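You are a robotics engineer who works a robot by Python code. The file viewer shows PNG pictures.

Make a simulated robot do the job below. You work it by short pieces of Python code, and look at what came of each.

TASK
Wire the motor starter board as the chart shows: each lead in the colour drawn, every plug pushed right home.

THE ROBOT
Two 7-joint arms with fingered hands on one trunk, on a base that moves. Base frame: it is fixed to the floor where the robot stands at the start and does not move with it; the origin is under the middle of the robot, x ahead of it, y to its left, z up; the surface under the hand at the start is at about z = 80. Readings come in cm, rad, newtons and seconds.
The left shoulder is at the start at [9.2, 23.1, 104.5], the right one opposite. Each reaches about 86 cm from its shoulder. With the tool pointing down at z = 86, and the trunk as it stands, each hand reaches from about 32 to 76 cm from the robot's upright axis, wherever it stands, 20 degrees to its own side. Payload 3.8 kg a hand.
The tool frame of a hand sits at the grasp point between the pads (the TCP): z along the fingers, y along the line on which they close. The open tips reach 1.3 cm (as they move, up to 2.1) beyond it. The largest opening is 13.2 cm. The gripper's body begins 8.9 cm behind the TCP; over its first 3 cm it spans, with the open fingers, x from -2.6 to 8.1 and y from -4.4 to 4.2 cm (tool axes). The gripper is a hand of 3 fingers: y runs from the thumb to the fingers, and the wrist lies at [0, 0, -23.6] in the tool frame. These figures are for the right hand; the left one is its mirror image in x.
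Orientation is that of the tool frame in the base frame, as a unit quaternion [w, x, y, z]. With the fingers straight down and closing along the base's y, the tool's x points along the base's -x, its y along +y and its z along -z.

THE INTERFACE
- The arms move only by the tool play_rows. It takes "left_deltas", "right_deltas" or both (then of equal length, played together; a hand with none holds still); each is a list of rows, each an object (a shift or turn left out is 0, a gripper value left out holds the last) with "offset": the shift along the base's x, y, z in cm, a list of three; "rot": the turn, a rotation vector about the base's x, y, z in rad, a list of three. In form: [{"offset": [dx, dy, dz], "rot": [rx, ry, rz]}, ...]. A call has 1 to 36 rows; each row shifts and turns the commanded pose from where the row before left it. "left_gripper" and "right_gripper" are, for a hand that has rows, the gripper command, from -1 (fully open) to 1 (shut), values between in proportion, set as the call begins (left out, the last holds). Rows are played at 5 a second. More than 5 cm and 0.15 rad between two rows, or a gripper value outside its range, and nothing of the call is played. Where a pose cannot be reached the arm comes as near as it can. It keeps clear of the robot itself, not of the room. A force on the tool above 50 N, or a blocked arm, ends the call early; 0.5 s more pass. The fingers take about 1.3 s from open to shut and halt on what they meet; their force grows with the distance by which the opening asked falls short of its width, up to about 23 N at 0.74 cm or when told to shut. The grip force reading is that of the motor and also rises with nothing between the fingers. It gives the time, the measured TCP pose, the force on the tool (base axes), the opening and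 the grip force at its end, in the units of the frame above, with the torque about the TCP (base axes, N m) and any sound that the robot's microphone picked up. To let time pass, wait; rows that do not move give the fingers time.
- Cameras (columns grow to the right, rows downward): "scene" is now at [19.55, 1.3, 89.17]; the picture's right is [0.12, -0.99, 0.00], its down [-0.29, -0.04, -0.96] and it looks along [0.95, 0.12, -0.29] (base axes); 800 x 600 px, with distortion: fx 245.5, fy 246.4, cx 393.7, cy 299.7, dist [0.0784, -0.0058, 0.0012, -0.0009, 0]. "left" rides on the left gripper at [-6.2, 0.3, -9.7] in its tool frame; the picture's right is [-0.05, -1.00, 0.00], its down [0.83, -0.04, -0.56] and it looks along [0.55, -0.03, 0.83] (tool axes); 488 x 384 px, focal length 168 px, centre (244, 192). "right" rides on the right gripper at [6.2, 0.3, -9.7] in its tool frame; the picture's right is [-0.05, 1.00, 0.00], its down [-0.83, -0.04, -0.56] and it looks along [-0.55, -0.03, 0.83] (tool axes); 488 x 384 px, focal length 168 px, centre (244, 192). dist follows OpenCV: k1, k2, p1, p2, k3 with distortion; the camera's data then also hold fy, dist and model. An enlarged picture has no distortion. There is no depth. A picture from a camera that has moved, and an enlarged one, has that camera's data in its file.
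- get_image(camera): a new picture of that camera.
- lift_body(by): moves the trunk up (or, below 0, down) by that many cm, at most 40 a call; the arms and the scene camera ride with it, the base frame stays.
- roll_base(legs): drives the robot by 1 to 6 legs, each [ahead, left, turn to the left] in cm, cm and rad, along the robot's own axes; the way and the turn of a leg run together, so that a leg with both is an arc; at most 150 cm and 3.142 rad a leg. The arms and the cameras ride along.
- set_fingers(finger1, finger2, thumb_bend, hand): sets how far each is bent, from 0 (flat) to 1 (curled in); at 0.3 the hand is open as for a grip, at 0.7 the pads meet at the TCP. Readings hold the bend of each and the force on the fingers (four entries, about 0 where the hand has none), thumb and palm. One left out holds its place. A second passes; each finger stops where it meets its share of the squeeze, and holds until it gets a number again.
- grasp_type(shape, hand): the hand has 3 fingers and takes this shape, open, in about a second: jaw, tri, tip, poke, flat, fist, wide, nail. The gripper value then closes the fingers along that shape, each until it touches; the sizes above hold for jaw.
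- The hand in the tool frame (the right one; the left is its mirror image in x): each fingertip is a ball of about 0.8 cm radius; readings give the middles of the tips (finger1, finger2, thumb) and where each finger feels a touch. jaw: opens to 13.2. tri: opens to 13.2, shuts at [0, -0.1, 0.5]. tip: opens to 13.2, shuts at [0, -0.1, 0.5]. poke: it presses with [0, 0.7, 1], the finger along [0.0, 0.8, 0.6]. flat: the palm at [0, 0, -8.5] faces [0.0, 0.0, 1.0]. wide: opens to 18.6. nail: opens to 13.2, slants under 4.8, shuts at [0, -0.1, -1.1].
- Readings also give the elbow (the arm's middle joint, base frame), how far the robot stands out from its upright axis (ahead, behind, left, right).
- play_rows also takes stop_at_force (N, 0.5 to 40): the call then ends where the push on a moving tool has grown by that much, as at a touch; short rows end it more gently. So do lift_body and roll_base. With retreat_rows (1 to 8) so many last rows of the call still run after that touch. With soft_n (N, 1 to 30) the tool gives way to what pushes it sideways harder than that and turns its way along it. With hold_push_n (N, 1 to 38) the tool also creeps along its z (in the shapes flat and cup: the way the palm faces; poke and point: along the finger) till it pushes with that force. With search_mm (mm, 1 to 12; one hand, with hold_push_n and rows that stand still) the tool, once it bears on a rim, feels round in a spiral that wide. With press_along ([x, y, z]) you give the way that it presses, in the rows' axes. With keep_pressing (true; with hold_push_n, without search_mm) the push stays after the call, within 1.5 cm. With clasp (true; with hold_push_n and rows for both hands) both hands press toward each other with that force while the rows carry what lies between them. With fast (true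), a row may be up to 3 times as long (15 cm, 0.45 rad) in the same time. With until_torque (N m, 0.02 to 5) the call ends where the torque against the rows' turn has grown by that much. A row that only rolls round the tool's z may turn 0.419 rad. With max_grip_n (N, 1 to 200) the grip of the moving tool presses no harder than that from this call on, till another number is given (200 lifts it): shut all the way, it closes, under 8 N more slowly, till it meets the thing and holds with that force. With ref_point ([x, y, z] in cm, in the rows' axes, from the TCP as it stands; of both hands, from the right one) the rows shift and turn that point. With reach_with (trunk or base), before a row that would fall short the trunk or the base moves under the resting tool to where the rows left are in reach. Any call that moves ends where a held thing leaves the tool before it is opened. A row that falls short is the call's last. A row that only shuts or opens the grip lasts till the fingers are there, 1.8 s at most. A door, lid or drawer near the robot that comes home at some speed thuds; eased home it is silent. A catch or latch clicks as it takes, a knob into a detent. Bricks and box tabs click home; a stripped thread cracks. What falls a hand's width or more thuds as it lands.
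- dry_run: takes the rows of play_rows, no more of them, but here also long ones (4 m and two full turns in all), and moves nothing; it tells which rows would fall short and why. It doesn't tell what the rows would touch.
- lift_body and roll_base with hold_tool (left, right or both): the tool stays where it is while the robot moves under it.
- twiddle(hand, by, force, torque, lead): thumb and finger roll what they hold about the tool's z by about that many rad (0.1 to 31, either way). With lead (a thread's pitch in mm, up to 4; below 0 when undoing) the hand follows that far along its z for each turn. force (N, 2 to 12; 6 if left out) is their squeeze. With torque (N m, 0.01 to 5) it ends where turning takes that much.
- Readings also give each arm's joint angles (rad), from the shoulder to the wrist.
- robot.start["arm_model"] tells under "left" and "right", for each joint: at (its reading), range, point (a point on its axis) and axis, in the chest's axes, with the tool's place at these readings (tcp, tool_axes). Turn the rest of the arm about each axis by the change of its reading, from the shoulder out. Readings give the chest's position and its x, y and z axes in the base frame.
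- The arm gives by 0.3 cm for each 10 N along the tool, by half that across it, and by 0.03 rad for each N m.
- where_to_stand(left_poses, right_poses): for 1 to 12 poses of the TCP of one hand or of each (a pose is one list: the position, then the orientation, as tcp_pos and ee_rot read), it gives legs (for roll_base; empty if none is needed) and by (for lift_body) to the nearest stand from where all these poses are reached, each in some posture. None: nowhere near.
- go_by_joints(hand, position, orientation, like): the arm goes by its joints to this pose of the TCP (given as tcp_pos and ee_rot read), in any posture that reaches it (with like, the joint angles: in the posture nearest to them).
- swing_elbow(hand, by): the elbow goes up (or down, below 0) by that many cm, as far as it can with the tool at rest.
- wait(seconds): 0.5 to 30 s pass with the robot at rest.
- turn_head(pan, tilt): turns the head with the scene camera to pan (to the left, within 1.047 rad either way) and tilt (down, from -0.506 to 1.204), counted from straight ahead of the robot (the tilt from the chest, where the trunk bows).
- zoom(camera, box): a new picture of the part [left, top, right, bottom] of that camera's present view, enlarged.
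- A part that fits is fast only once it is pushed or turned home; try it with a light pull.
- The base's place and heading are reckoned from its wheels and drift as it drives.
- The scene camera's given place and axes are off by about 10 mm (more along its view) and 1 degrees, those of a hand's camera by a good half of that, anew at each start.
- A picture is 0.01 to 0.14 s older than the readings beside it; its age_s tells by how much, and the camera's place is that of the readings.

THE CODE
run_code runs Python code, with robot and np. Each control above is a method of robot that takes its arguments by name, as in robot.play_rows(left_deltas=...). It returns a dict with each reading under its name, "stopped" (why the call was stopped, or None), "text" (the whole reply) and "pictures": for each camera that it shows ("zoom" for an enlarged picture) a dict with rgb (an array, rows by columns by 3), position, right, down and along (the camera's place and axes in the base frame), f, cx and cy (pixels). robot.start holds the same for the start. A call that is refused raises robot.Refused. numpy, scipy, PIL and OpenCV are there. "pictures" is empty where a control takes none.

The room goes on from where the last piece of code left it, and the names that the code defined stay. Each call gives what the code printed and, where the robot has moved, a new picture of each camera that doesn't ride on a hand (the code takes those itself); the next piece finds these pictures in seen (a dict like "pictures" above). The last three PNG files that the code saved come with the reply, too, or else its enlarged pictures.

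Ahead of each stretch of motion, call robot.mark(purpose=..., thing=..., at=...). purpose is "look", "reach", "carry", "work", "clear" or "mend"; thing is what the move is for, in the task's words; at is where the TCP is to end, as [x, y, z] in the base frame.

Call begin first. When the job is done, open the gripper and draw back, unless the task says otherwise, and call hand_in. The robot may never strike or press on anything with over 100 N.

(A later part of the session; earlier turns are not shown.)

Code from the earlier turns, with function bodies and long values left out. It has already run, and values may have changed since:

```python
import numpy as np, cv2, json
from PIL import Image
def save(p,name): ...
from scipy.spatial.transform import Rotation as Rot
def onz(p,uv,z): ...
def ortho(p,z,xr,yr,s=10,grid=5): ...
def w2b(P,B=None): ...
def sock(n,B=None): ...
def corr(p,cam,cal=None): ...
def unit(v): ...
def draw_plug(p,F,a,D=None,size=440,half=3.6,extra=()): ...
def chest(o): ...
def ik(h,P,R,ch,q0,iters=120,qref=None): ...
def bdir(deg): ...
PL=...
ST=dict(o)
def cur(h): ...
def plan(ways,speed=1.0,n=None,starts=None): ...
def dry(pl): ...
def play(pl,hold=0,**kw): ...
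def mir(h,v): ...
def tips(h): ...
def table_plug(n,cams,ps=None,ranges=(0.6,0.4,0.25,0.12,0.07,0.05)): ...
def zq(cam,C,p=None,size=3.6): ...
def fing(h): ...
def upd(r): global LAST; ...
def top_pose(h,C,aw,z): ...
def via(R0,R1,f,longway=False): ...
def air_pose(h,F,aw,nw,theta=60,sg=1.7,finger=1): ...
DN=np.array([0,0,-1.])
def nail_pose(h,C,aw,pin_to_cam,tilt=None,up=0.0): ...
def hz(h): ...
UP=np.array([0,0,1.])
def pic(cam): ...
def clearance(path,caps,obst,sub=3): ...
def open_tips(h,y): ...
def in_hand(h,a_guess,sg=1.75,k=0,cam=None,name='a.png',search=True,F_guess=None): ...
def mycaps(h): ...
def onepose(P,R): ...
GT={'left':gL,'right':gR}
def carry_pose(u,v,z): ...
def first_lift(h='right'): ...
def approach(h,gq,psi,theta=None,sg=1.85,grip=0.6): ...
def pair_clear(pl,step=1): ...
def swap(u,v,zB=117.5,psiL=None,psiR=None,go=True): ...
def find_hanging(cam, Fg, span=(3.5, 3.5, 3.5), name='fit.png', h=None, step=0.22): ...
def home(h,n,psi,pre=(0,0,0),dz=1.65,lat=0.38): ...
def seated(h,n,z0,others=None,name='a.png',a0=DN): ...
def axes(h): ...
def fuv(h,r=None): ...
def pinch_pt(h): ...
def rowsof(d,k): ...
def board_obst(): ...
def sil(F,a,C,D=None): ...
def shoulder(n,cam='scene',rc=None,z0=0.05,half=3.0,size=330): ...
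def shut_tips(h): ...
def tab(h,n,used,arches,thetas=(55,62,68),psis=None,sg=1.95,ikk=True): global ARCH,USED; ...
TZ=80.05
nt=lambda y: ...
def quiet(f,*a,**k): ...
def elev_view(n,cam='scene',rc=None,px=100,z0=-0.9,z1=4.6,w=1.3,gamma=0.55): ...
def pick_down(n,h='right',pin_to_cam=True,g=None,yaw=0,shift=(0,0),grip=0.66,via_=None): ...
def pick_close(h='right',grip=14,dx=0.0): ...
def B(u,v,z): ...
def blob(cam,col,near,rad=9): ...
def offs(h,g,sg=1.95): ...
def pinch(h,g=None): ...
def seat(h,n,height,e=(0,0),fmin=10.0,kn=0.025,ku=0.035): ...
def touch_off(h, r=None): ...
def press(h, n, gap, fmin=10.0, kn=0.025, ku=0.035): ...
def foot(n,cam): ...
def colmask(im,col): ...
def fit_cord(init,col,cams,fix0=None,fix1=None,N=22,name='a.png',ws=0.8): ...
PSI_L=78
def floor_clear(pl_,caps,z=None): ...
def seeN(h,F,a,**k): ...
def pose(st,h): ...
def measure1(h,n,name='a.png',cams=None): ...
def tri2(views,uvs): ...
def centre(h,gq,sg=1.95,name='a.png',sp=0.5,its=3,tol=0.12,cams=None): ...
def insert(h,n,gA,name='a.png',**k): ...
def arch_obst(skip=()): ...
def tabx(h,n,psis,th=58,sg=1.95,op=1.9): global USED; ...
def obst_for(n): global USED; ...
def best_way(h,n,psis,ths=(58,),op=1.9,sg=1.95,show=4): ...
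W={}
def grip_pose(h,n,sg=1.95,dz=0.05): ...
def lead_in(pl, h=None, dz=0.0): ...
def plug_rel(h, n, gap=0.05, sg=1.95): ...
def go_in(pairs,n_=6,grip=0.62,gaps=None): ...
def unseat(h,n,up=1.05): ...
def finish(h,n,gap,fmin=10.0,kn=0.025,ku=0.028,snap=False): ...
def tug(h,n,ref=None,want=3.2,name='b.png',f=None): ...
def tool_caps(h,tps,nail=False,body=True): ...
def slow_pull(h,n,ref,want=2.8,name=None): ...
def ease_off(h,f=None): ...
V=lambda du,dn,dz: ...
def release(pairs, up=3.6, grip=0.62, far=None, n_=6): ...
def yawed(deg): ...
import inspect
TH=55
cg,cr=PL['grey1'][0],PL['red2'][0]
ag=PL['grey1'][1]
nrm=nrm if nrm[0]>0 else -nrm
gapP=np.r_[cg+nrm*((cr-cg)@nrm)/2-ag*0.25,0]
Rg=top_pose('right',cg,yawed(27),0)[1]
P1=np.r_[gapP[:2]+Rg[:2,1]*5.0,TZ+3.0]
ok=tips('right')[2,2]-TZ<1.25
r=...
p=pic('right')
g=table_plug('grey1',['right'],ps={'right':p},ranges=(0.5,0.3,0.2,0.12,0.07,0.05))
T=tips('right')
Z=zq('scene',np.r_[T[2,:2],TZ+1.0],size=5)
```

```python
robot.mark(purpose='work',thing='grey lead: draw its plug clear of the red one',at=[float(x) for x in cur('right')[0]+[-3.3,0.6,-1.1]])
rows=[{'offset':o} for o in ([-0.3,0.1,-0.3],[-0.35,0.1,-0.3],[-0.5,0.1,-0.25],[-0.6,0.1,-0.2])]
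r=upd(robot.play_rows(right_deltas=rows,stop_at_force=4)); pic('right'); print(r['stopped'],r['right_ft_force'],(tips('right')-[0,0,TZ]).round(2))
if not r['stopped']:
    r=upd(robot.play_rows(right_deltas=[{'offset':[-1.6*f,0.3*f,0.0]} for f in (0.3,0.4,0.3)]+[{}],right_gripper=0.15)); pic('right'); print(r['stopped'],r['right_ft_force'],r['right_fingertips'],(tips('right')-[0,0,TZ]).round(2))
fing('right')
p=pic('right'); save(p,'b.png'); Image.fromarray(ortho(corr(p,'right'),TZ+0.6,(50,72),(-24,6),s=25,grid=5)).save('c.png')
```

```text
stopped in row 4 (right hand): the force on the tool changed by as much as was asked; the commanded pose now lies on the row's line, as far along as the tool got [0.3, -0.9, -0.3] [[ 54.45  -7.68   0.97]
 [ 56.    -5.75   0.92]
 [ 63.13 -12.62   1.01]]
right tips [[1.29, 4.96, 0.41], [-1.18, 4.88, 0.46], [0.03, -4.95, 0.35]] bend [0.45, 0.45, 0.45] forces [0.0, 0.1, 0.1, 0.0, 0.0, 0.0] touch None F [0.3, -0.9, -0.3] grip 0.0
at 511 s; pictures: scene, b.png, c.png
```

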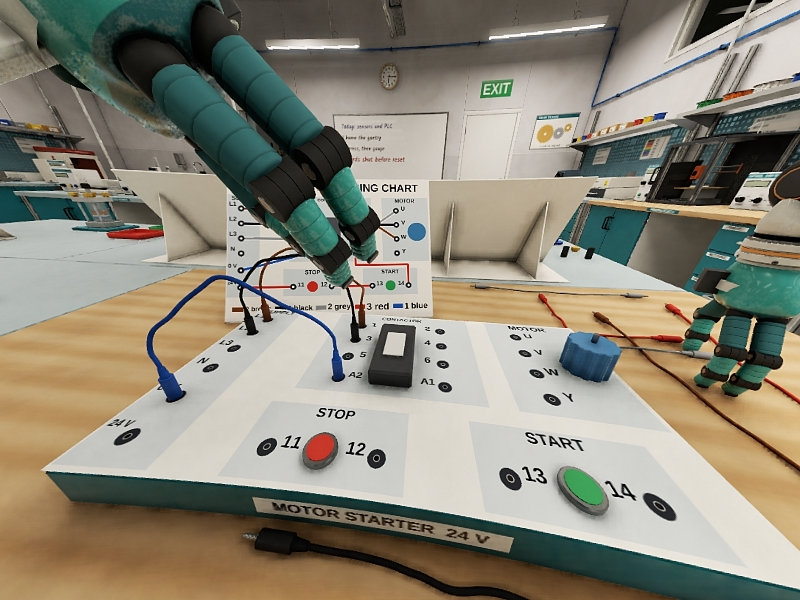

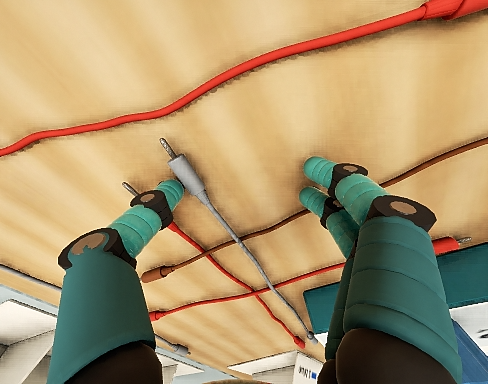

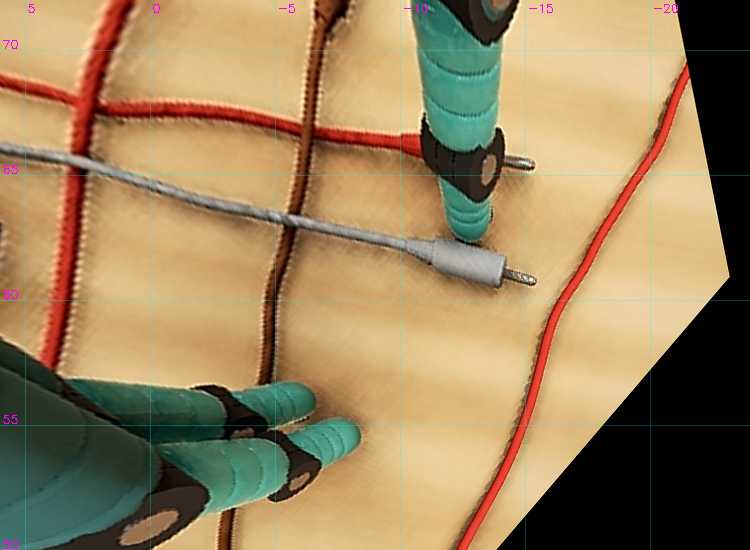

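```python
r=upd(robot.play_rows(right_deltas=[{'offset':o} for o in ([-0.4,0.1,0.18],[-0.8,0.2,0],[-0.7,0.2,0],[-0.3,0.1,0])]+[{}])); pic('right'); print(r['stopped'],r['right_ft_force'],(tips('right')-[0,0,TZ]).round(2))
PL['grey1']=(np.array([59.3,-12.1]),unit([-0.38,-0.92,0])[:2])
g=table_plug('grey1',['right'],ranges=(0.8,0.6,0.4,0.25,0.12,0.07,0.05))
p=pic('right'); save(p,'b.png'); Image.fromarray(ortho(corr(p,'right'),TZ+0.6,(50,72),(-24,6),s=25,grid=5)).save('c.png'); print(PL['grey1'])
```

```text
None [0.4, -0.1, 0.2] [[ 52.27  -7.03   1.15]
 [ 53.82  -5.11   1.1 ]
 [ 61.   -12.1    1.14]]
grey1 F [ 58.84 -13.33  80.89] a [-0.437 -0.897  0.068] [69] 0.28
(array([ 59.45398252, -12.0718173 ]), array([-0.43706652, -0.89683113]))
at 513 s; pictures: scene, fit.png, b.png, c.png
```

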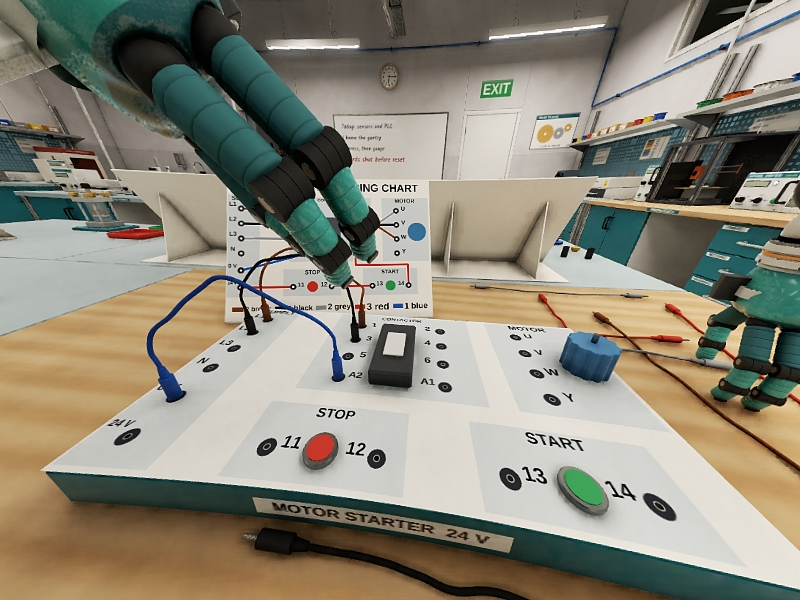

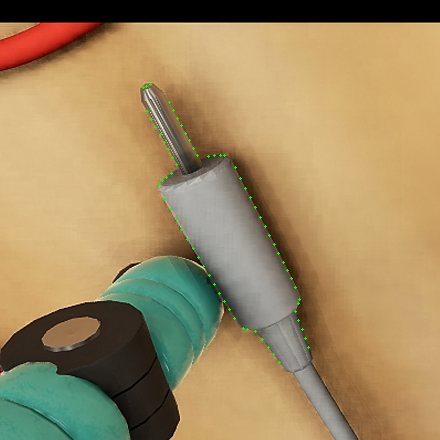

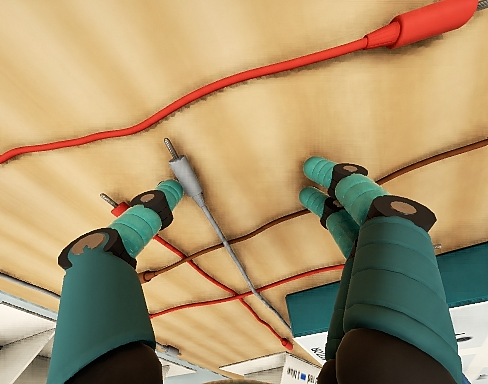

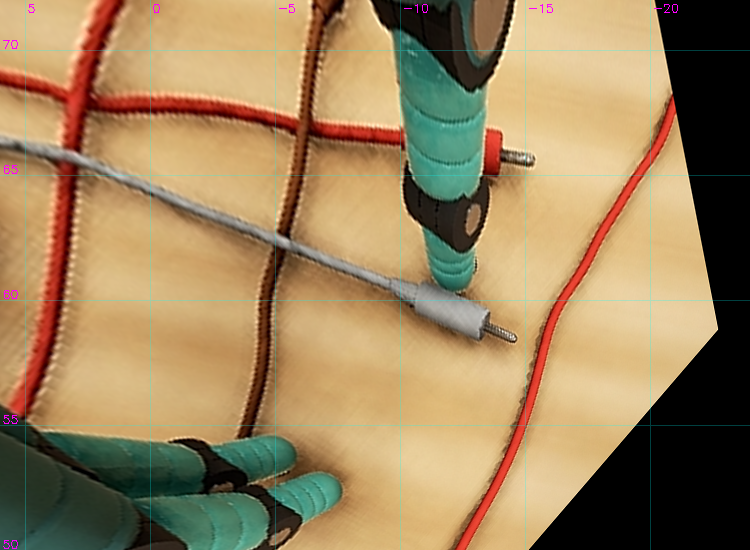

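```python
C=g['F']-1.4*g['a']; C[2]=TZ+0.75
for yw in (0,-10):
  for tl in (0,):
    aw=Rot.from_rotvec([0,0,np.radians(yw)]).apply(g['a']); Pg,Rg=nail_pose('right',C,aw,True,tilt=tl)
    pl=plan({'right':[(Pg+[0,0,1.3],Rg),(Pg-[0,0,0.3],Rg)]},n=5); print(yw,Pg.round(2),dry(pl))
```

```text
0 [ 59.38 -12.04  79.63] every row is in reach
-10 [ 59.39 -12.02  79.63] every row is in reach
at 513 s; pictures: scene
```

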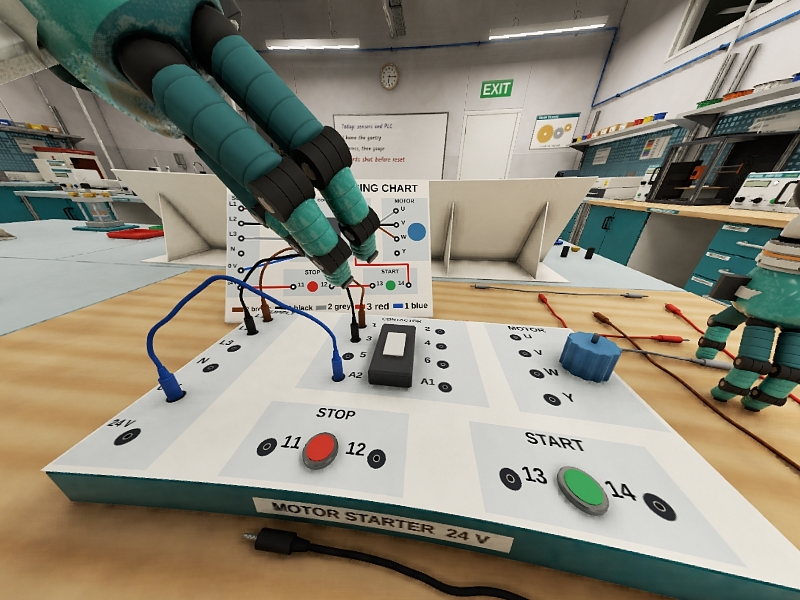

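```python
robot.mark(purpose='reach',thing='grey lead: its plug on the bench',at=[float(x) for x in Pg])
P0,R0=cur('right'); d=(Pg-P0)*[1,1,0]
r=upd(robot.play_rows(right_deltas=[{'offset':[float(x) for x in d*f+[0,0,z]]} for f,z in ((0.25,0.5),(0.35,0.4))]))
g=pick_down('grey1',g=g)
Image.fromarray(hz('right')).save('a.png')
```

```text
right at [ 59.51 -12.01  80.87] off [ 0.13  0.03 -0.06] ang 0.37 F [-0.6, 0.6, -0.3] q [ 1.32  0.88 -1.37  0.62  1.7  -1.28 -2.88]
grey1 F [ 58.96 -13.52  81.04] a [-0.418 -0.907  0.061] [69] 0.27
corr [-0.21 -0.16 -1.5 ] plug z 0.9 [[1.14, 1.97, -1.05], [-1.26, 1.91, -1.05], [-0.01, -2.08, -1.24]]
STOPPED stopped in row 6 (right hand): the force on the tool changed by as much as was asked; the commanded pose now lies on the row's line, as far along as the tool got
right at [ 59.28 -12.12  79.69] off [-0.19  0.1   0.48] ang 0.16 F [0.3, 0.6, 0.2] q [ 1.31  0.86 -1.36  0.58  1.7  -1.26 -2.93]
["stopped in row 6 (right hand): the force on the tool changed by as much as was asked; the commanded pose now lies on the row's line, as far along as the tool got"]
right tips [[1.14, 1.97, -1.05], [-1.26, 1.91, -1.05], [-0.08, -1.99, -1.21]] bend [0.69, 0.69, 0.53] forces [0.1, 0.0, 0.1, 0.0, 0.5, 0.0] touch [None, None, [0.03, -2.03, -0.34]] F [0.3, 0.6, 0.2] grip 0.0
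tips over bench [0.89 0.89 1.05]
plug centre in tool [ 0.08 -0.19 -1.06]
at 517 s; pictures: scene, fit.png, a.png
```

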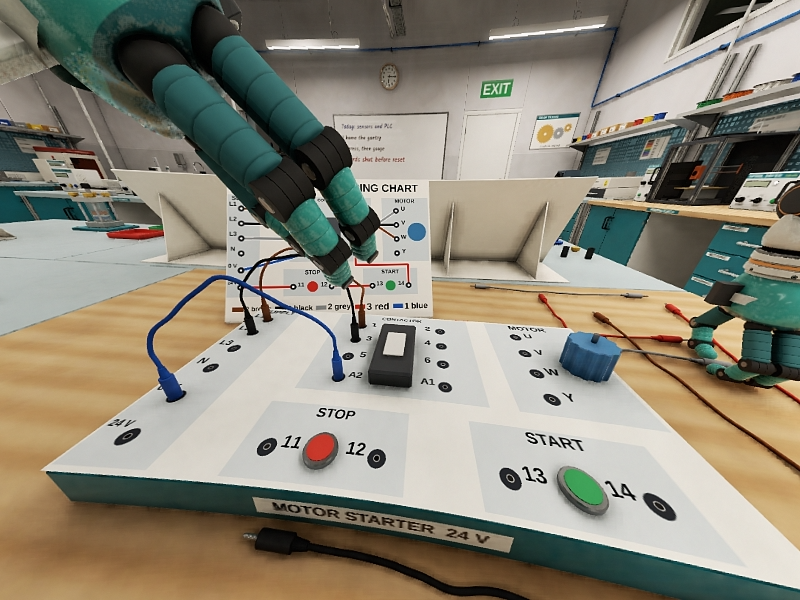

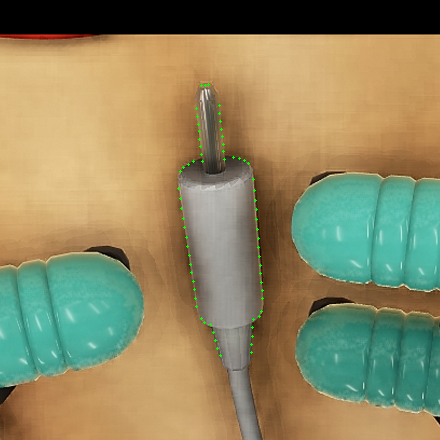

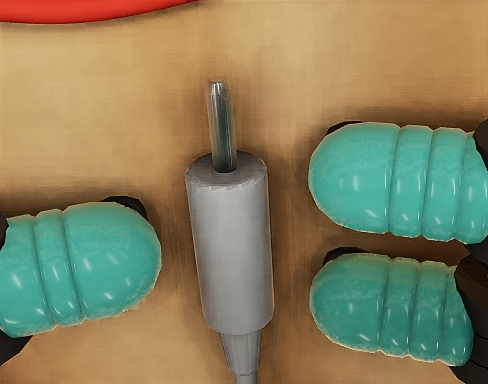

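```python
pick_close(dx=0.08)
robot.mark(purpose='carry',thing='grey lead: lift it off the bench',at=[float(x) for x in carry_pose(14,1,126)[0]])
ok=first_lift(); print(ok); Image.fromarray(hz('right')).save('b.png'); p=pic('right'); save(p,'c.png')
```

```text
None 0.81
right tips [[1.21, 1.03, -1.26], [-1.19, 1.0, -1.2], [-0.03, -1.32, -1.26]] bend [0.74, 0.74, 0.9] forces [6.2, 6.0, 0.1, 0.1, 10.9, 0.0] touch [[1.02, 0.53, -0.95], [-1.06, 0.57, -1.13], [-0.06, -0.74, -1.25]] F [-0.35, -0.04, 1.35] grip 14.4
None
right tips [[1.21, 1.03, -1.26], [-1.19, 1.0, -1.2], [-0.03, -1.32, -1.26]] bend [0.74, 0.74, 0.9] forces [5.2, 5.2, 0.0, 0.0, 10.3, 0.1] touch [[1.1, 0.5, -1.08], [-1.16, 0.46, -1.05], [0.0, -0.66, -1.16]] F [-0.4, -0.6, -0.2] grip 13.9
touch offsets [0.18, 0.15, 0.1]
True
at 520 s; pictures: scene, a.png, b.png, c.png
```

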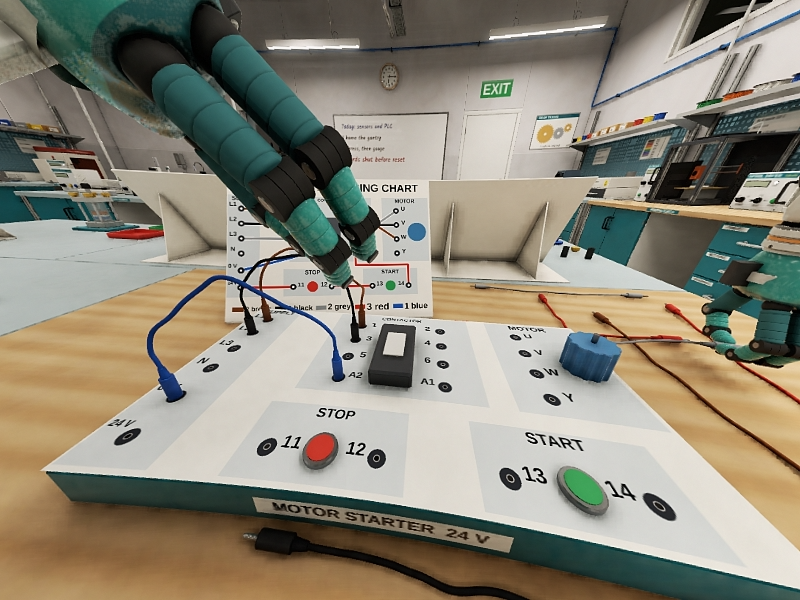

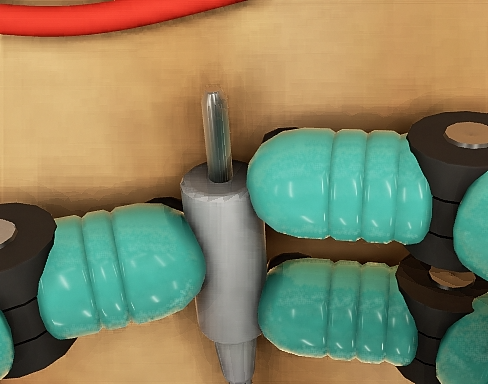

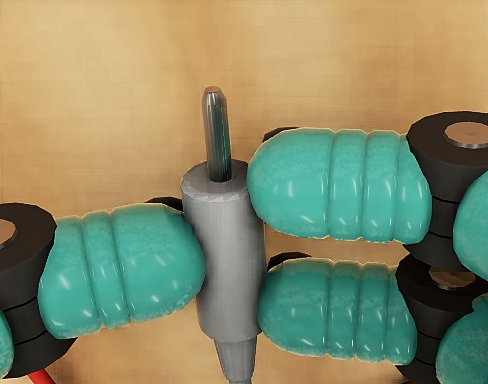

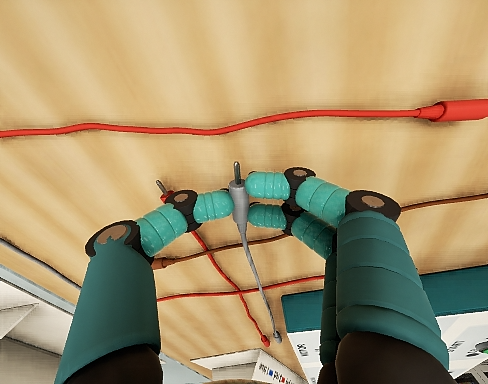

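```python
far=onz(corr(p,'right'),(277,335),TZ+0.6); print(w2b(far))
P0,R0=cur('right'); P1,R1=carry_pose(13,1,126)
pl=plan({'right':[(B(-21,24.5,92),via(R0,R1,0.1)),(B(-10,24,104),via(R0,R1,0.4)),(B(0,22,114),via(R0,R1,0.75)),(B(5,16,123),via(R0,R1,0.95)),(B(10,7,126.5),R1),(P1,R1)]},n=30)
A=pl['right'][0]+pl['right'][1].apply([-2.6,0,-1.17]); print(np.linalg.norm(A-far,axis=1).round(0)); t=dry(pl); print(t,pair_clear({'right':pl['right'],'left':(np.array([cur('left')[0]]*31),Rot.from_matrix([cur('left')[1]]*31))}))
assert 'every row' in t
r=play(pl); fing('right'); r=upd(robot.wait(seconds=2))
gq=find_hanging('scene',B(17,7,95.5),span=(5,4,6))
```

```text
[ 6.12405035 28.15826893 -3.84887937]
[30. 30. 29. 29. 28. 28. 27. 27. 27. 27. 28. 29. 29. 30. 32. 33. 34. 36.
 38. 40. 42. 44. 46. 47. 49. 50. 51. 53. 54. 54. 55.]
every row is in reach (15.89, 30)
right at [ 43.95  31.15 126.  ] off [-0.03  0.21  0.  ] ang 0.77 F [-0.4, 0.2, 0.4] q [ 2.12  1.25 -1.03  2.09  2.01 -1.29 -0.63]
right tips [[1.21, 1.03, -1.26], [-1.19, 0.91, -1.24], [0.09, -1.33, -1.16]] bend [0.74, 0.74, 0.57] forces [5.6, 5.1, 0.0, 0.0, 10.9, 0.0] touch [[1.05, 0.37, -1.13], [-1.13, 0.4, -1.04], [-0.1, -0.71, -1.18]] F [-0.4, 0.2, 0.4] grip 14.3
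scene finds F [51.13 32.7  97.34] board [16.1  7.7 12.8] a [-0.009  0.017 -1.   ] [73] 0.3 score 52 True
at 529 s; pictures: scene, fit.png
```

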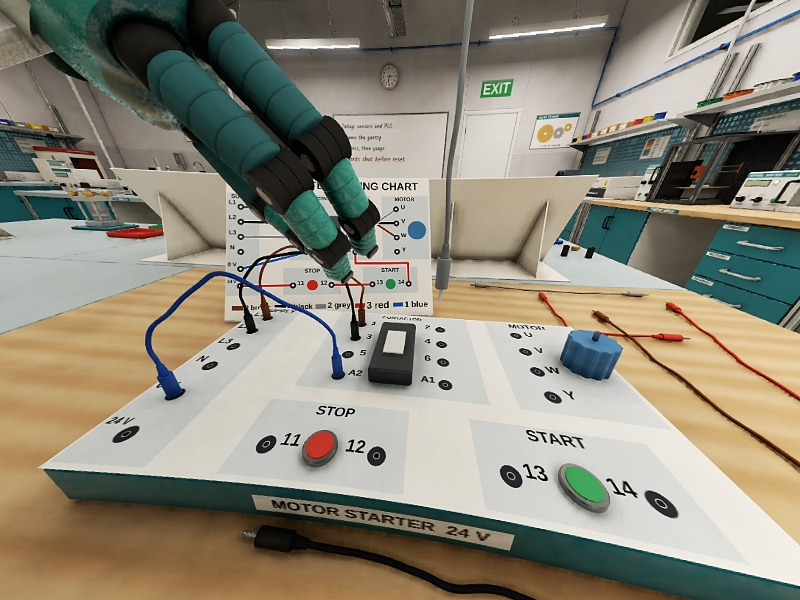

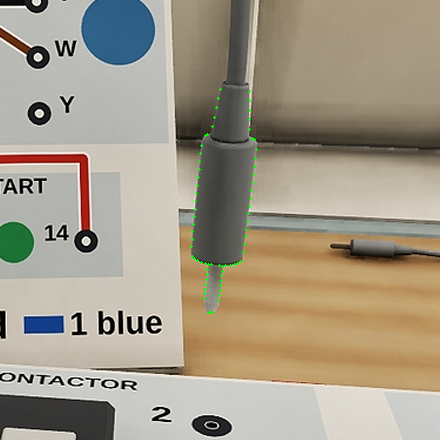

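```python
g=seeN('left',gq['F'],gq['a'],sp=0.7,name='b.png')
Pg,Rg=air_pose('left',g['F'],g['a'],bdir(PSI_L),theta=TH,sg=1.95)
print(clearance(onepose(Pg,Rg),mycaps('left'),arch_obst()))
if g['med']<0.55:
    r=approach('left',g,PSI_L,sg=1.95)
    g,ok=centre('left',g); print(ok)
```

```text
left ['left', 'scene', 'right'] F [51.17 32.69 97.28] a [-0.002  0.015 -1.   ] [73, 73, 50] 0.52 score 72 vs own view -0.15
  own lateral shift [ 0.   -0.   -0.01] 0.35
(9.22, {'row': np.float64(0.0), 'cap': 17, 'ob': 24})
((0.72, {'row': np.float64(5.3), 'cap': 5, 'ob': 0}), (11.47, {'row': np.float64(7.0), 'cap': 16, 'ob': 6}), (10.62, {'row': np.float64(3.3), 'cap': 11, 'ob': 40}))
left at [51.45 32.28 99.71] off [-0.08 -0.14 -0.09] ang 0.34 F [0.28, -0.24, -0.21] q [ 1.47  0.93 -1.13  2.08 -1.75  1.05  2.28]
left ['left', 'scene'] F [50.84 32.96 97.35] a [-0.012  0.025 -1.   ] [71, 62] 0.53 score 71 vs own view -0.22
  own lateral shift [ 0.02 -0.05  0.01] 0.62
poor fit
False
at 531 s; pictures: scene, b.png, a.png
```

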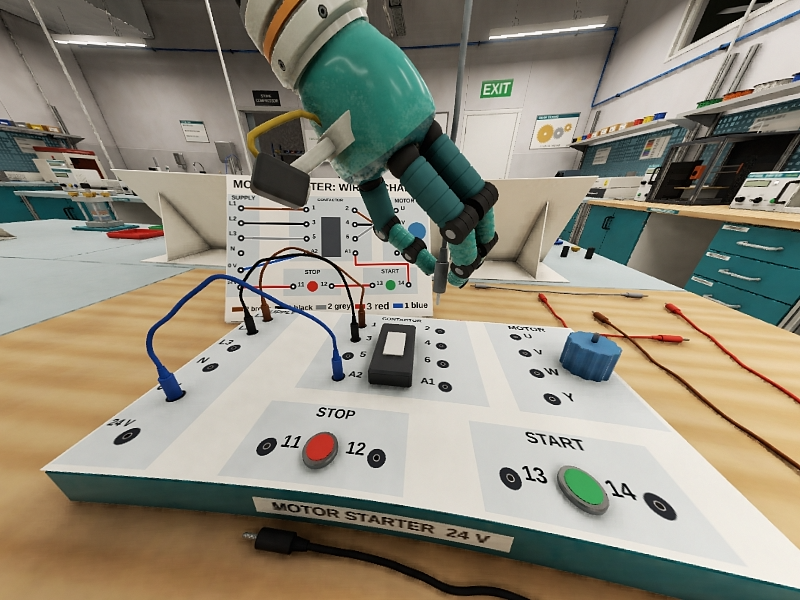

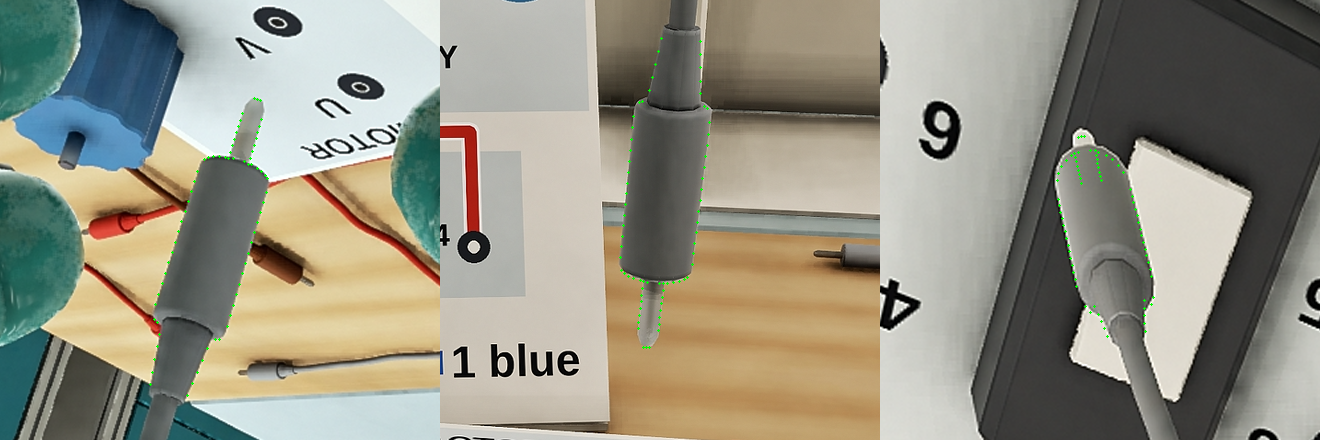

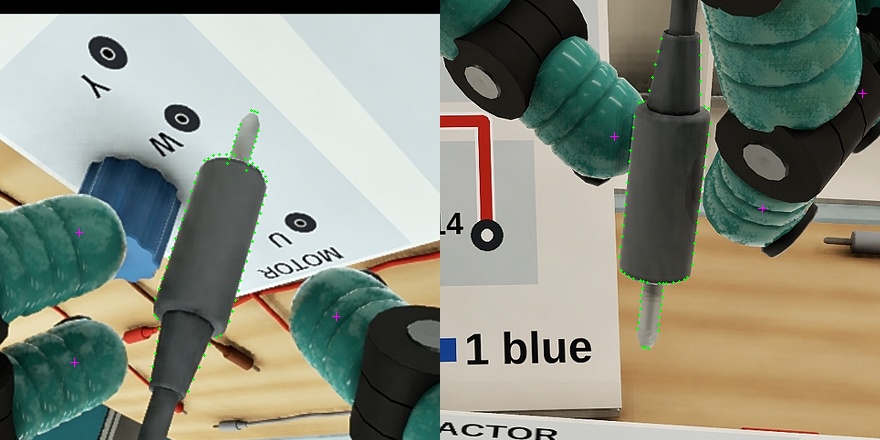

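```python
g=seeN('left',g['F'],g['a'],sp=0.3,name='b.png'); offs('left',g); print('own',g['F1'],'multi',g.get('Fw'))
g=seeN('left',g['F'],g['a'],sp=0.2,name='a.png'); offs('left',g); print('own',g['F1'],'multi',g.get('Fw'))
```

```text
left ['left', 'scene'] F [50.84 32.96 97.36] a [-0.012  0.024 -1.   ] [71, 62] 0.51 score 72 vs own view -0.22
  own lateral shift [ 0.02 -0.05  0.01] 0.56
off (a,n,u) [-0.09  0.28  0.14] angle 0.7
own [50.92079899 32.77293896 97.24618173] multi [50.84478464 32.95534266 97.35632389]
left ['left', 'scene'] F [50.84 32.96 97.36] a [-0.013  0.024 -1.   ] [71, 62] 0.5 score 71 vs own view -0.22
  own lateral shift [ 0.02 -0.05  0.01] 0.55
off (a,n,u) [-0.09  0.28  0.14] angle 0.7
own [50.92027352 32.77393662 97.24717132] multi [50.84457706 32.95549087 97.3564725 ]
at 531 s; pictures: b.png, a.png
```

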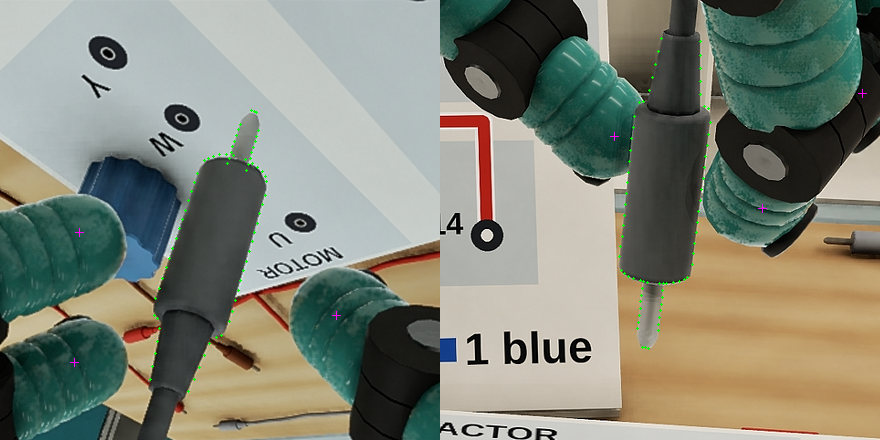

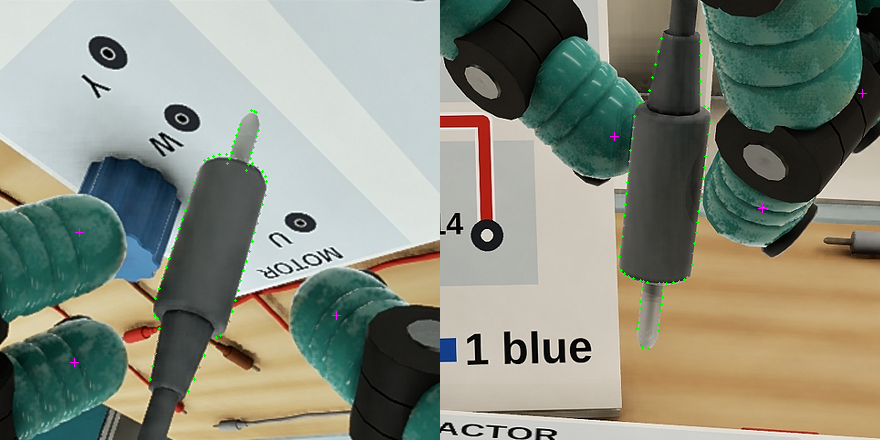

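```python
src=inspect.getsource(centre).replace("g['med']>0.55","g['med']>0.72"); exec(src)
g,ok=centre('left',g,sp=0.25); print(ok)
if ok:
    r=pinch('left'); print('off',touch_off('left')); gh=in_hand('left',g['a'],sg=1.95,name='b.png'); GT['left']=gh['t']
```

```text
left ['left', 'scene'] F [50.84 32.96 97.36] a [-0.013  0.024 -1.   ] [71, 62] 0.5 score 71 vs own view -0.22
  own lateral shift [ 0.02 -0.05  0.01] 0.56
off (a,n,u) [-0.05  0.23  0.12] across 0.3 angle 0.7
left ['left', 'scene'] F [51.02 32.91 97.28] a [-0.008  0.02  -1.   ] [71, 53] 0.45 score 70 vs own view -0.08
  own lateral shift [ 0.01 -0.03  0.02] 0.33
off (a,n,u) [ 0.09 -0.01  0.02] across -0.0 angle 0.7
True
left tips [[-1.13, 1.02, 0.21], [1.18, 2.28, 0.46], [0.03, -0.9, 0.41]] bend [0.7, 0.62, 0.7] forces [18.5, 0.0, 0.0, 0.0, 18.6, 0.0] touch [[-0.91, 0.61, 0.19], None, [-0.27, -0.34, 0.4]] F [0.03, -0.11, 0.04] grip 18.3
off 0.019761658584041462
left in hand: F [51.15 32.81 97.36] a [ 0.036  0.028 -0.999] tool [-1.62 -0.44  1.94] [-0.518 -0.267  0.813] [61] 0.27 s -2.02 off [-0.    0.02  0.  ] a.u -0.03 theta 54
at 533 s; pictures: scene, a.png, b.png
```

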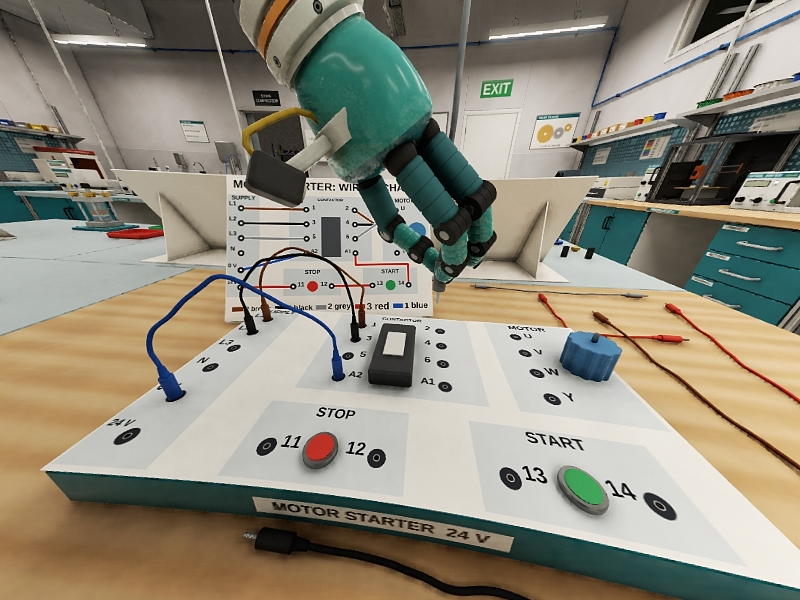

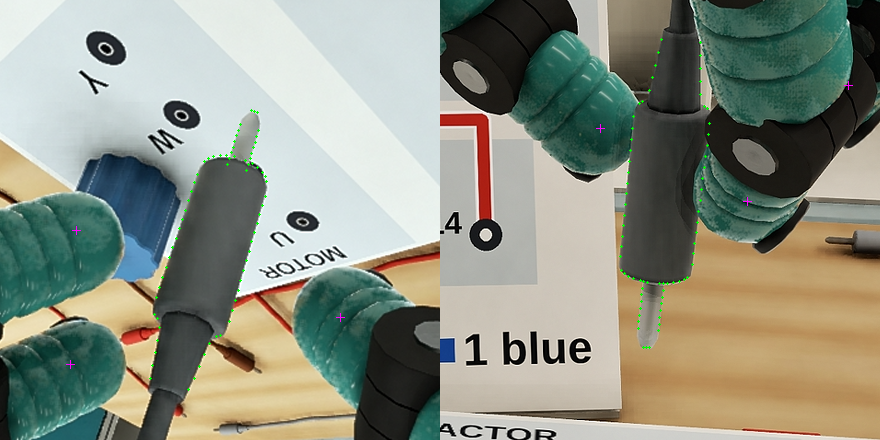

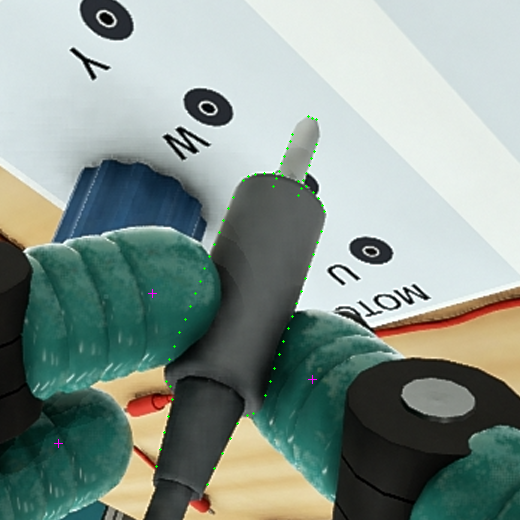

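```python
W['5']=best_way('right','5',range(-110,-14,5),(55,58,62)); W['L3']=best_way('left','L3',range(35,100,5),(55,58))
Arel=swap(18,8,go=False)
```

```text
right 5 (-15, 62, -25, 1.6, (-0.09, 0.33, 0.58), np.float64(0.68))
right 5 (-15, 62, -10, 1.6, (-0.09, 0.33, 0.58), np.float64(0.68))
right 5 (-15, 62, 0, 1.6, (-0.09, 0.33, 0.58), np.float64(0.68))
right 5 (-15, 62, 10, 1.6, (-0.09, 0.33, 0.54), np.float64(0.68))
left L3 (45, 58, 0, 1.6, (1.92, 2.56, 0.58), np.float64(0.5))
left L3 (50, 58, 0, 1.6, (1.74, 2.58, 0.58), np.float64(0.53))
left L3 (45, 58, -10, 1.6, (1.92, 2.38, 0.58), np.float64(0.5))
left L3 (55, 58, 0, 1.6, (1.55, 2.63, 0.58), np.float64(0.57))
(9.16, 22) [28. 27. 25. 24. 22. 21. 20. 19. 18. 17. 16. 16. 16. 15. 16. 16. 16. 17.
 18. 19. 20. 21. 21.] every row is in reach (12.84, {'row': np.float64(22.0), 'cap': 0, 'ob': 41})
at 533 s; pictures: scene
```

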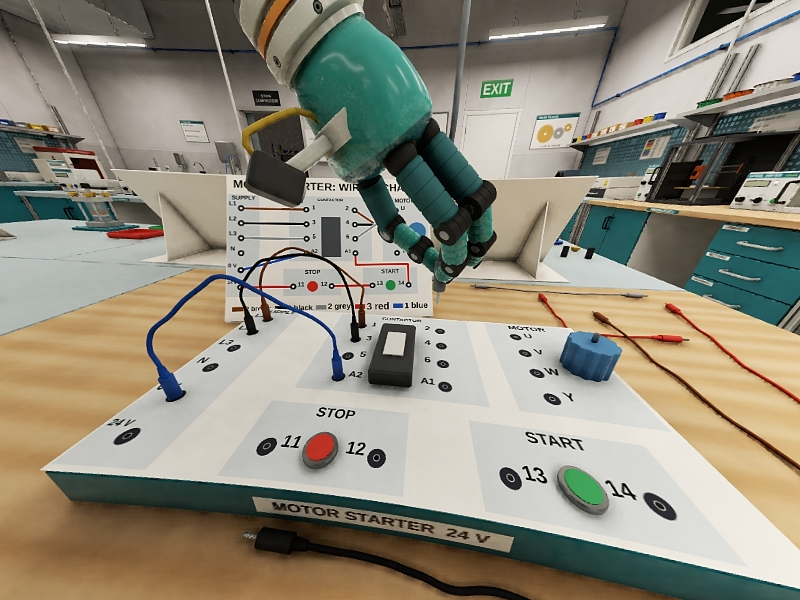

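```python
def ctab(h,n,psis,ths=(55,),sg=1.95,ops=(1.6,1.9)):
    O,AO=obst_for(n); names=['hold']+['op%.1f'%o for o in ops]
    hold=[mir(h,[1.15,1.02,0.25]),mir(h,[-1.2,2.25,0.5]),np.array([0,-0.9,0.4])]
    for th in ths:
        for psi in psis:
            P,R=air_pose(h,sock(n),DN,bdir(psi),theta=th,sg=sg); q,e,mm,_=ik(h,P,R,chest(ST),ST[h+'_joint angles'],60)
            path=(np.array([P,P+UP*2,P+UP*5]),Rot.from_matrix([R]*3)); s=''
            for tp in [hold]+[open_tips(h,o) for o in ops]:
                c=clearance(path if tp is hold else onepose(P,R),tool_caps(h,tp),O,2); a=clearance(path if tp is hold else onepose(P,R),tool_caps(h,tp),AO,2)
                ob=w2b((O[c[1]['ob']][0]+O[c[1]['ob']][1])/2)
                s+=' | %5.2f c%-2d @(%4.1f,%4.1f) cord %5.2f'%(c[0],c[1]['cap'],ob[0],ob[1],a[0])
            print(th,'%4d'%psi,'ik %.1f %.2f'%(e,mm),s)
ctab('right','5',range(-130,1,10),(55,60))
```

```text
55 -130 ik 0.0 0.55  | -0.79 c12 @(27.5,17.0) cord -0.68 | -1.30 c12 @(27.5,17.0) cord -0.94 | -1.28 c12 @(27.5,17.0) cord -0.78
55 -120 ik 0.0 0.79  | -0.34 c6  @(27.5, 9.0) cord -0.16 | -0.89 c11 @(27.5,17.0) cord -0.38 | -1.06 c11 @(27.5,17.0) cord -0.34
55 -110 ik 0.0 0.87  |  0.05 c11 @(27.5,17.0) cord  0.10 | -0.41 c11 @(27.5,17.0) cord  0.09 | -0.50 c11 @(27.5,17.0) cord -0.16
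55 -100 ik 0.0 0.93  |  0.21 c1  @(27.5, 9.0) cord  0.29 | -0.41 c1  @(27.5, 9.0) cord -0.27 | -0.70 c1  @(27.5, 9.0) cord -0.56
55  -90 ik 0.0 0.96  | -0.16 c2  @(27.5, 9.0) cord  0.01 | -0.69 c2  @(27.5, 9.0) cord -0.53 | -0.94 c2  @(27.5, 9.0) cord -0.78
55  -80 ik 0.0 0.90  | -0.56 c2  @(27.5, 9.0) cord -0.43 | -0.98 c2  @(27.5, 9.0) cord -0.89 | -1.07 c2  @(27.5, 9.0) cord -1.07
55  -70 ik 0.0 0.83  | -0.64 c2  @(27.5, 9.0) cord -1.08 | -0.65 c2  @(27.5, 9.0) cord -1.36 | -0.53 c2  @(27.5, 9.0) cord -1.49
55  -60 ik 0.0 0.79  | -0.30 c2  @(27.5, 9.0) cord -1.15 | -0.16 c11 @(23.7,13.7) cord -1.22 | -0.33 c11 @(23.7,13.7) cord -1.27
55  -50 ik 0.0 0.77  |  0.22 c2  @(27.5, 9.0) cord -1.02 | -0.25 c11 @(23.7,13.7) cord -1.11 | -0.38 c11 @(23.7,13.7) cord -1.13
55  -40 ik 0.0 0.77  |  0.26 c11 @(23.7,13.7) cord -0.93 | -0.28 c11 @(23.7,13.7) cord -1.00 | -0.38 c11 @(23.7,13.7) cord -1.01
55  -30 ik 0.0 0.79  |  0.28 c11 @(23.7,13.7) cord -0.82 | -0.27 c11 @(23.7,13.7) cord -0.86 | -0.38 c11 @(23.7,13.7) cord -0.86
55  -20 ik 0.0 0.72  |  0.35 c11 @(23.7,13.7) cord -0.63 | -0.23 c11 @(23.7,13.7) cord -0.68 | -0.38 c11 @(23.7,13.7) cord -0.68
55  -10 ik 0.0 0.65  |  0.50 c11 @(23.7,13.7) cord -0.79 | -0.12 c11 @(23.7,13.7) cord -0.79 | -0.31 c11 @(23.7,13.7) cord -0.79
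55    0 ik 0.0 0.58  |  0.69 c5  @(27.5,17.0) cord -1.24 |  0.09 c11 @(23.7,13.7) cord -1.24 | -0.14 c11 @(23.7,13.7) cord -1.24
60 -130 ik 0.0 0.62  | -0.84 c12 @(27.5,17.0) cord -0.68 | -1.33 c12 @(27.5,17.0) cord -1.20 | -1.26 c12 @(27.5,17.0) cord -1.03
60 -120 ik 0.0 0.79  | -0.33 c7  @(27.5, 9.0) cord -0.23 | -0.90 c11 @(27.5,17.0) cord -0.57 | -1.11 c11 @(27.5,17.0) cord -0.57
60 -110 ik 0.0 0.85  |  0.08 c11 @(27.5,17.0) cord  0.05 | -0.38 c11 @(27.5,17.0) cord -0.03 | -0.46 c11 @(27.5,17.0) cord -0.29
60 -100 ik 0.0 0.90  |  0.11 c2  @(27.5, 9.0) cord  0.12 | -0.48 c1  @(27.5, 9.0) cord -0.34 | -0.78 c1  @(27.5, 9.0) cord -0.62
60  -90 ik 0.0 0.93  | -0.32 c2  @(27.5, 9.0) cord -0.16 | -0.83 c2  @(27.5, 9.0) cord -0.65 | -1.08 c2  @(27.5, 9.0) cord -0.89
60  -80 ik 0.0 0.94  | -0.56 c2  @(27.5, 9.0) cord -0.70 | -0.85 c2  @(27.5, 9.0) cord -0.97 | -0.83 c2  @(27.5, 9.0) cord -1.09
60  -70 ik 0.0 0.88  | -0.42 c2  @(27.5, 9.0) cord -1.07 | -0.36 c2  @(27.5, 9.0) cord -1.25 | -0.24 c2  @(27.5, 9.0) cord -1.27
60  -60 ik 0.0 0.85  |  0.01 c2  @(27.5, 9.0) cord -0.75 |  0.04 c11 @(23.7,13.7) cord -0.87 | -0.12 c11 @(23.7,13.7) cord -0.90
60  -50 ik 0.0 0.83  |  0.47 c11 @(23.7,13.7) cord -0.57 | -0.05 c11 @(23.7,13.7) cord -0.65 | -0.18 c11 @(23.7,13.7) cord -0.66
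60  -40 ik 0.0 0.83  |  0.42 c11 @(23.7,13.7) cord -0.38 | -0.09 c11 @(23.7,13.7) cord -0.43 | -0.19 c11 @(23.7,13.7) cord -0.42
60  -30 ik 0.0 0.78  |  0.42 c11 @(23.7,13.7) cord -0.12 | -0.09 c11 @(23.7,13.7) cord -0.16 | -0.19 c11 @(23.7,13.7) cord -0.16
60  -20 ik 0.0 0.72  |  0.49 c11 @(23.7,13.7) cord  0.15 | -0.05 c11 @(23.7,13.7) cord  0.14 | -0.18 c11 @(23.7,13.7) cord  0.14
60  -10 ik 0.0 0.65  |  0.61 c11 @(23.7,13.7) cord -0.05 |  0.04 c11 @(23.7,13.7) cord -0.05 | -0.13 c11 @(23.7,13.7) cord -0.05
60    0 ik 0.0 0.59  |  0.52 c5  @(27.5,17.0) cord -0.70 |  0.22 c11 @(23.7,13.7) cord -0.70 |  0.02 c11 @(23.7,13.7) cord -0.70
at 533 s; pictures: none, as the robot has not moved
```

```python
ctab('right','5',(-108,-105,-102,-99),(48,52,55),ops=(1.45,))
Arel=swap(18,8,psiR=-80)
r=upd(robot.grasp_type(shape='jaw',hand='right')); r=upd(robot.wait(seconds=1.5)); fing('left'); print(touch_off('left'))
gq=find_hanging('scene',Arel-[0,0,6.5],span=(4,4,5))
```

```text
48 -108 ik 0.0 0.88  |  0.07 c11 @(27.5,17.0) cord  0.20 | -0.28 c11 @(27.5,17.0) cord  0.31
48 -105 ik 0.0 0.91  |  0.20 c11 @(27.5,17.0) cord  0.25 | -0.10 c11 @(27.5,17.0) cord  0.19
48 -102 ik 0.0 0.93  |  0.31 c7  @(27.5, 9.0) cord  0.30 | -0.07 c1  @(27.5, 9.0) cord  0.07
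48  -99 ik 0.0 0.96  |  0.31 c1  @(27.5, 9.0) cord  0.34 | -0.18 c1  @(27.5, 9.0) cord -0.03
52 -108 ik 0.0 0.88  |  0.10 c11 @(27.5,17.0) cord  0.17 | -0.26 c11 @(27.5,17.0) cord  0.21
52 -105 ik 0.0 0.91  |  0.22 c11 @(27.5,17.0) cord  0.22 | -0.10 c11 @(27.5,17.0) cord  0.10
52 -102 ik 0.0 0.93  |  0.33 c1  @(27.5, 9.0) cord  0.28 | -0.15 c1  @(27.5, 9.0) cord -0.01
52  -99 ik 0.0 0.94  |  0.24 c1  @(27.5, 9.0) cord  0.32 | -0.24 c1  @(27.5, 9.0) cord -0.10
55 -108 ik 0.0 0.88  |  0.12 c11 @(27.5,17.0) cord  0.14 | -0.24 c11 @(27.5,17.0) cord  0.14
55 -105 ik 0.0 0.90  |  0.23 c11 @(27.5,17.0) cord  0.20 | -0.11 c1  @(27.5, 9.0) cord  0.03
55 -102 ik 0.0 0.92  |  0.27 c1  @(27.5, 9.0) cord  0.26 | -0.21 c1  @(27.5, 9.0) cord -0.06
55  -99 ik 0.0 0.93  |  0.18 c1  @(27.5, 9.0) cord  0.30 | -0.29 c1  @(27.5, 9.0) cord -0.14
(9.4, 22) [28. 27. 25. 24. 22. 21. 20. 19. 18. 17. 16. 16. 16. 15. 15. 16. 16. 17.
 17. 19. 20. 21. 21.] every row is in reach (13.14, {'row': np.float64(22.0), 'cap': 0, 'ob': 41})
left at [ 52.12  34.32 120.09] off [-0.05  0.03  0.05] ang 0.35 F [-0.5, 0.6, -0.4] q [ 1.76  1.   -0.89  1.81 -1.2   1.34  1.99]
right at [49.53 29.38 98.19] off [ 0.12 -0.15  0.03] ang 0.3 F [0.5, -0.3, 0.2] q [ 1.49  1.16 -1.28  2.18  1.48 -0.84 -1.01]
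right tips [[1.15, 1.01, -1.08], [-1.22, 0.89, -1.14], [-0.02, -1.28, -1.19]] bend [0.74, 0.74, 0.89] forces [5.1, 5.6, 0.0, 0.0, 10.9, 0.0] touch [[1.18, 0.4, -0.88], [-1.16, 0.37, -0.93], [0.01, -0.72, -0.93]] F [0.5, -0.3, 0.2] grip 14.0
left tips [[-1.21, 1.06, 0.19], [1.18, 2.28, 0.46], [-0.07, -0.74, 0.24]] bend [0.69, 0.62, 0.7] forces [17.7, 0.1, 0.0, 0.0, 17.6, 0.0] touch [[-0.94, 0.7, 0.19], None, [-0.28, -0.25, 0.35]] F [-0.5, 0.6, -0.4] grip 18.1
left tips [[-1.25, 1.11, 0.31], [1.18, 2.28, 0.46], [-0.07, -0.74, 0.24]] bend [0.69, 0.62, 0.7] forces [17.6, 0.0, 0.0, 0.0, 17.6, 0.0] touch [[-0.87, 0.69, 0.17], None, [-0.25, -0.24, 0.27]] F [0.1, 0.17, -0.26] grip 17.2
-0.12537541556444493
scene finds F [48.92 30.76 95.16] board [13.8  5.9 10.7] a [-0.145  0.022 -0.989] [47] 0.09 score 42 True
at 541 s; pictures: scene, fit.png
```

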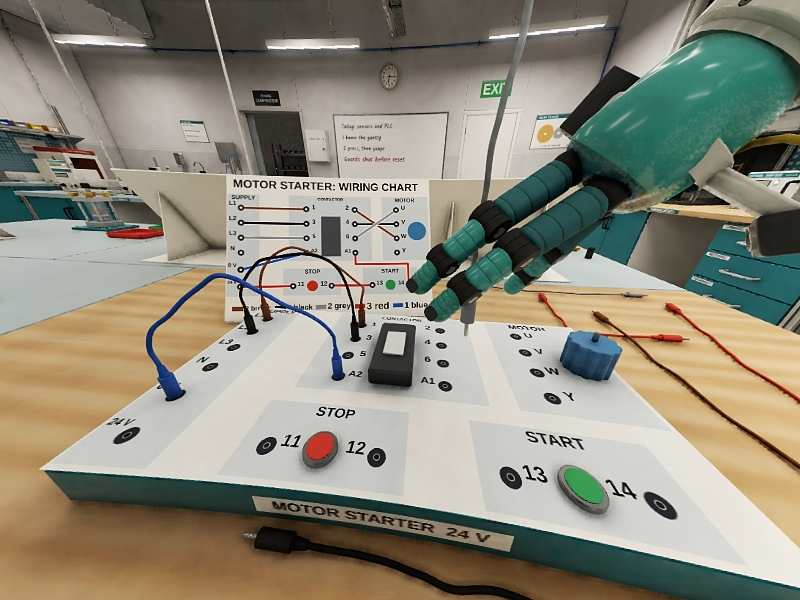

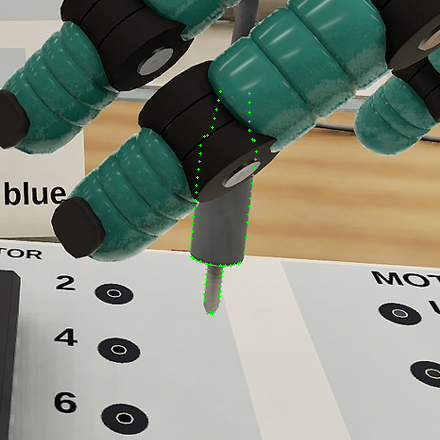

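```python
gA=find_hanging('right',gq['F'],span=(2.5,2.5,2.5),name='b.png')
gA=seeN('right',gA['F'],gA['a'],sp=0.3,name='c.png')
print(cur('right')[0],w2b(gA['F']))
```

```text
right finds F [48.84 30.75 95.04] board [13.8  5.8 10.5] a [-0.158  0.011 -0.987] [73] 0.19 score 57 True
right ['right', 'scene', 'left'] F [48.82 30.73 95.09] a [-0.134  0.036 -0.99 ] [71, 50, 28] 0.5 score 66 vs own view -0.05
  own lateral shift [-0.01 -0.01 -0.01] 0.28
[49.86810266 29.34022603 98.01804698] [13.71744601  5.77993692 10.58740539]
at 542 s; pictures: b.png, c.png
```

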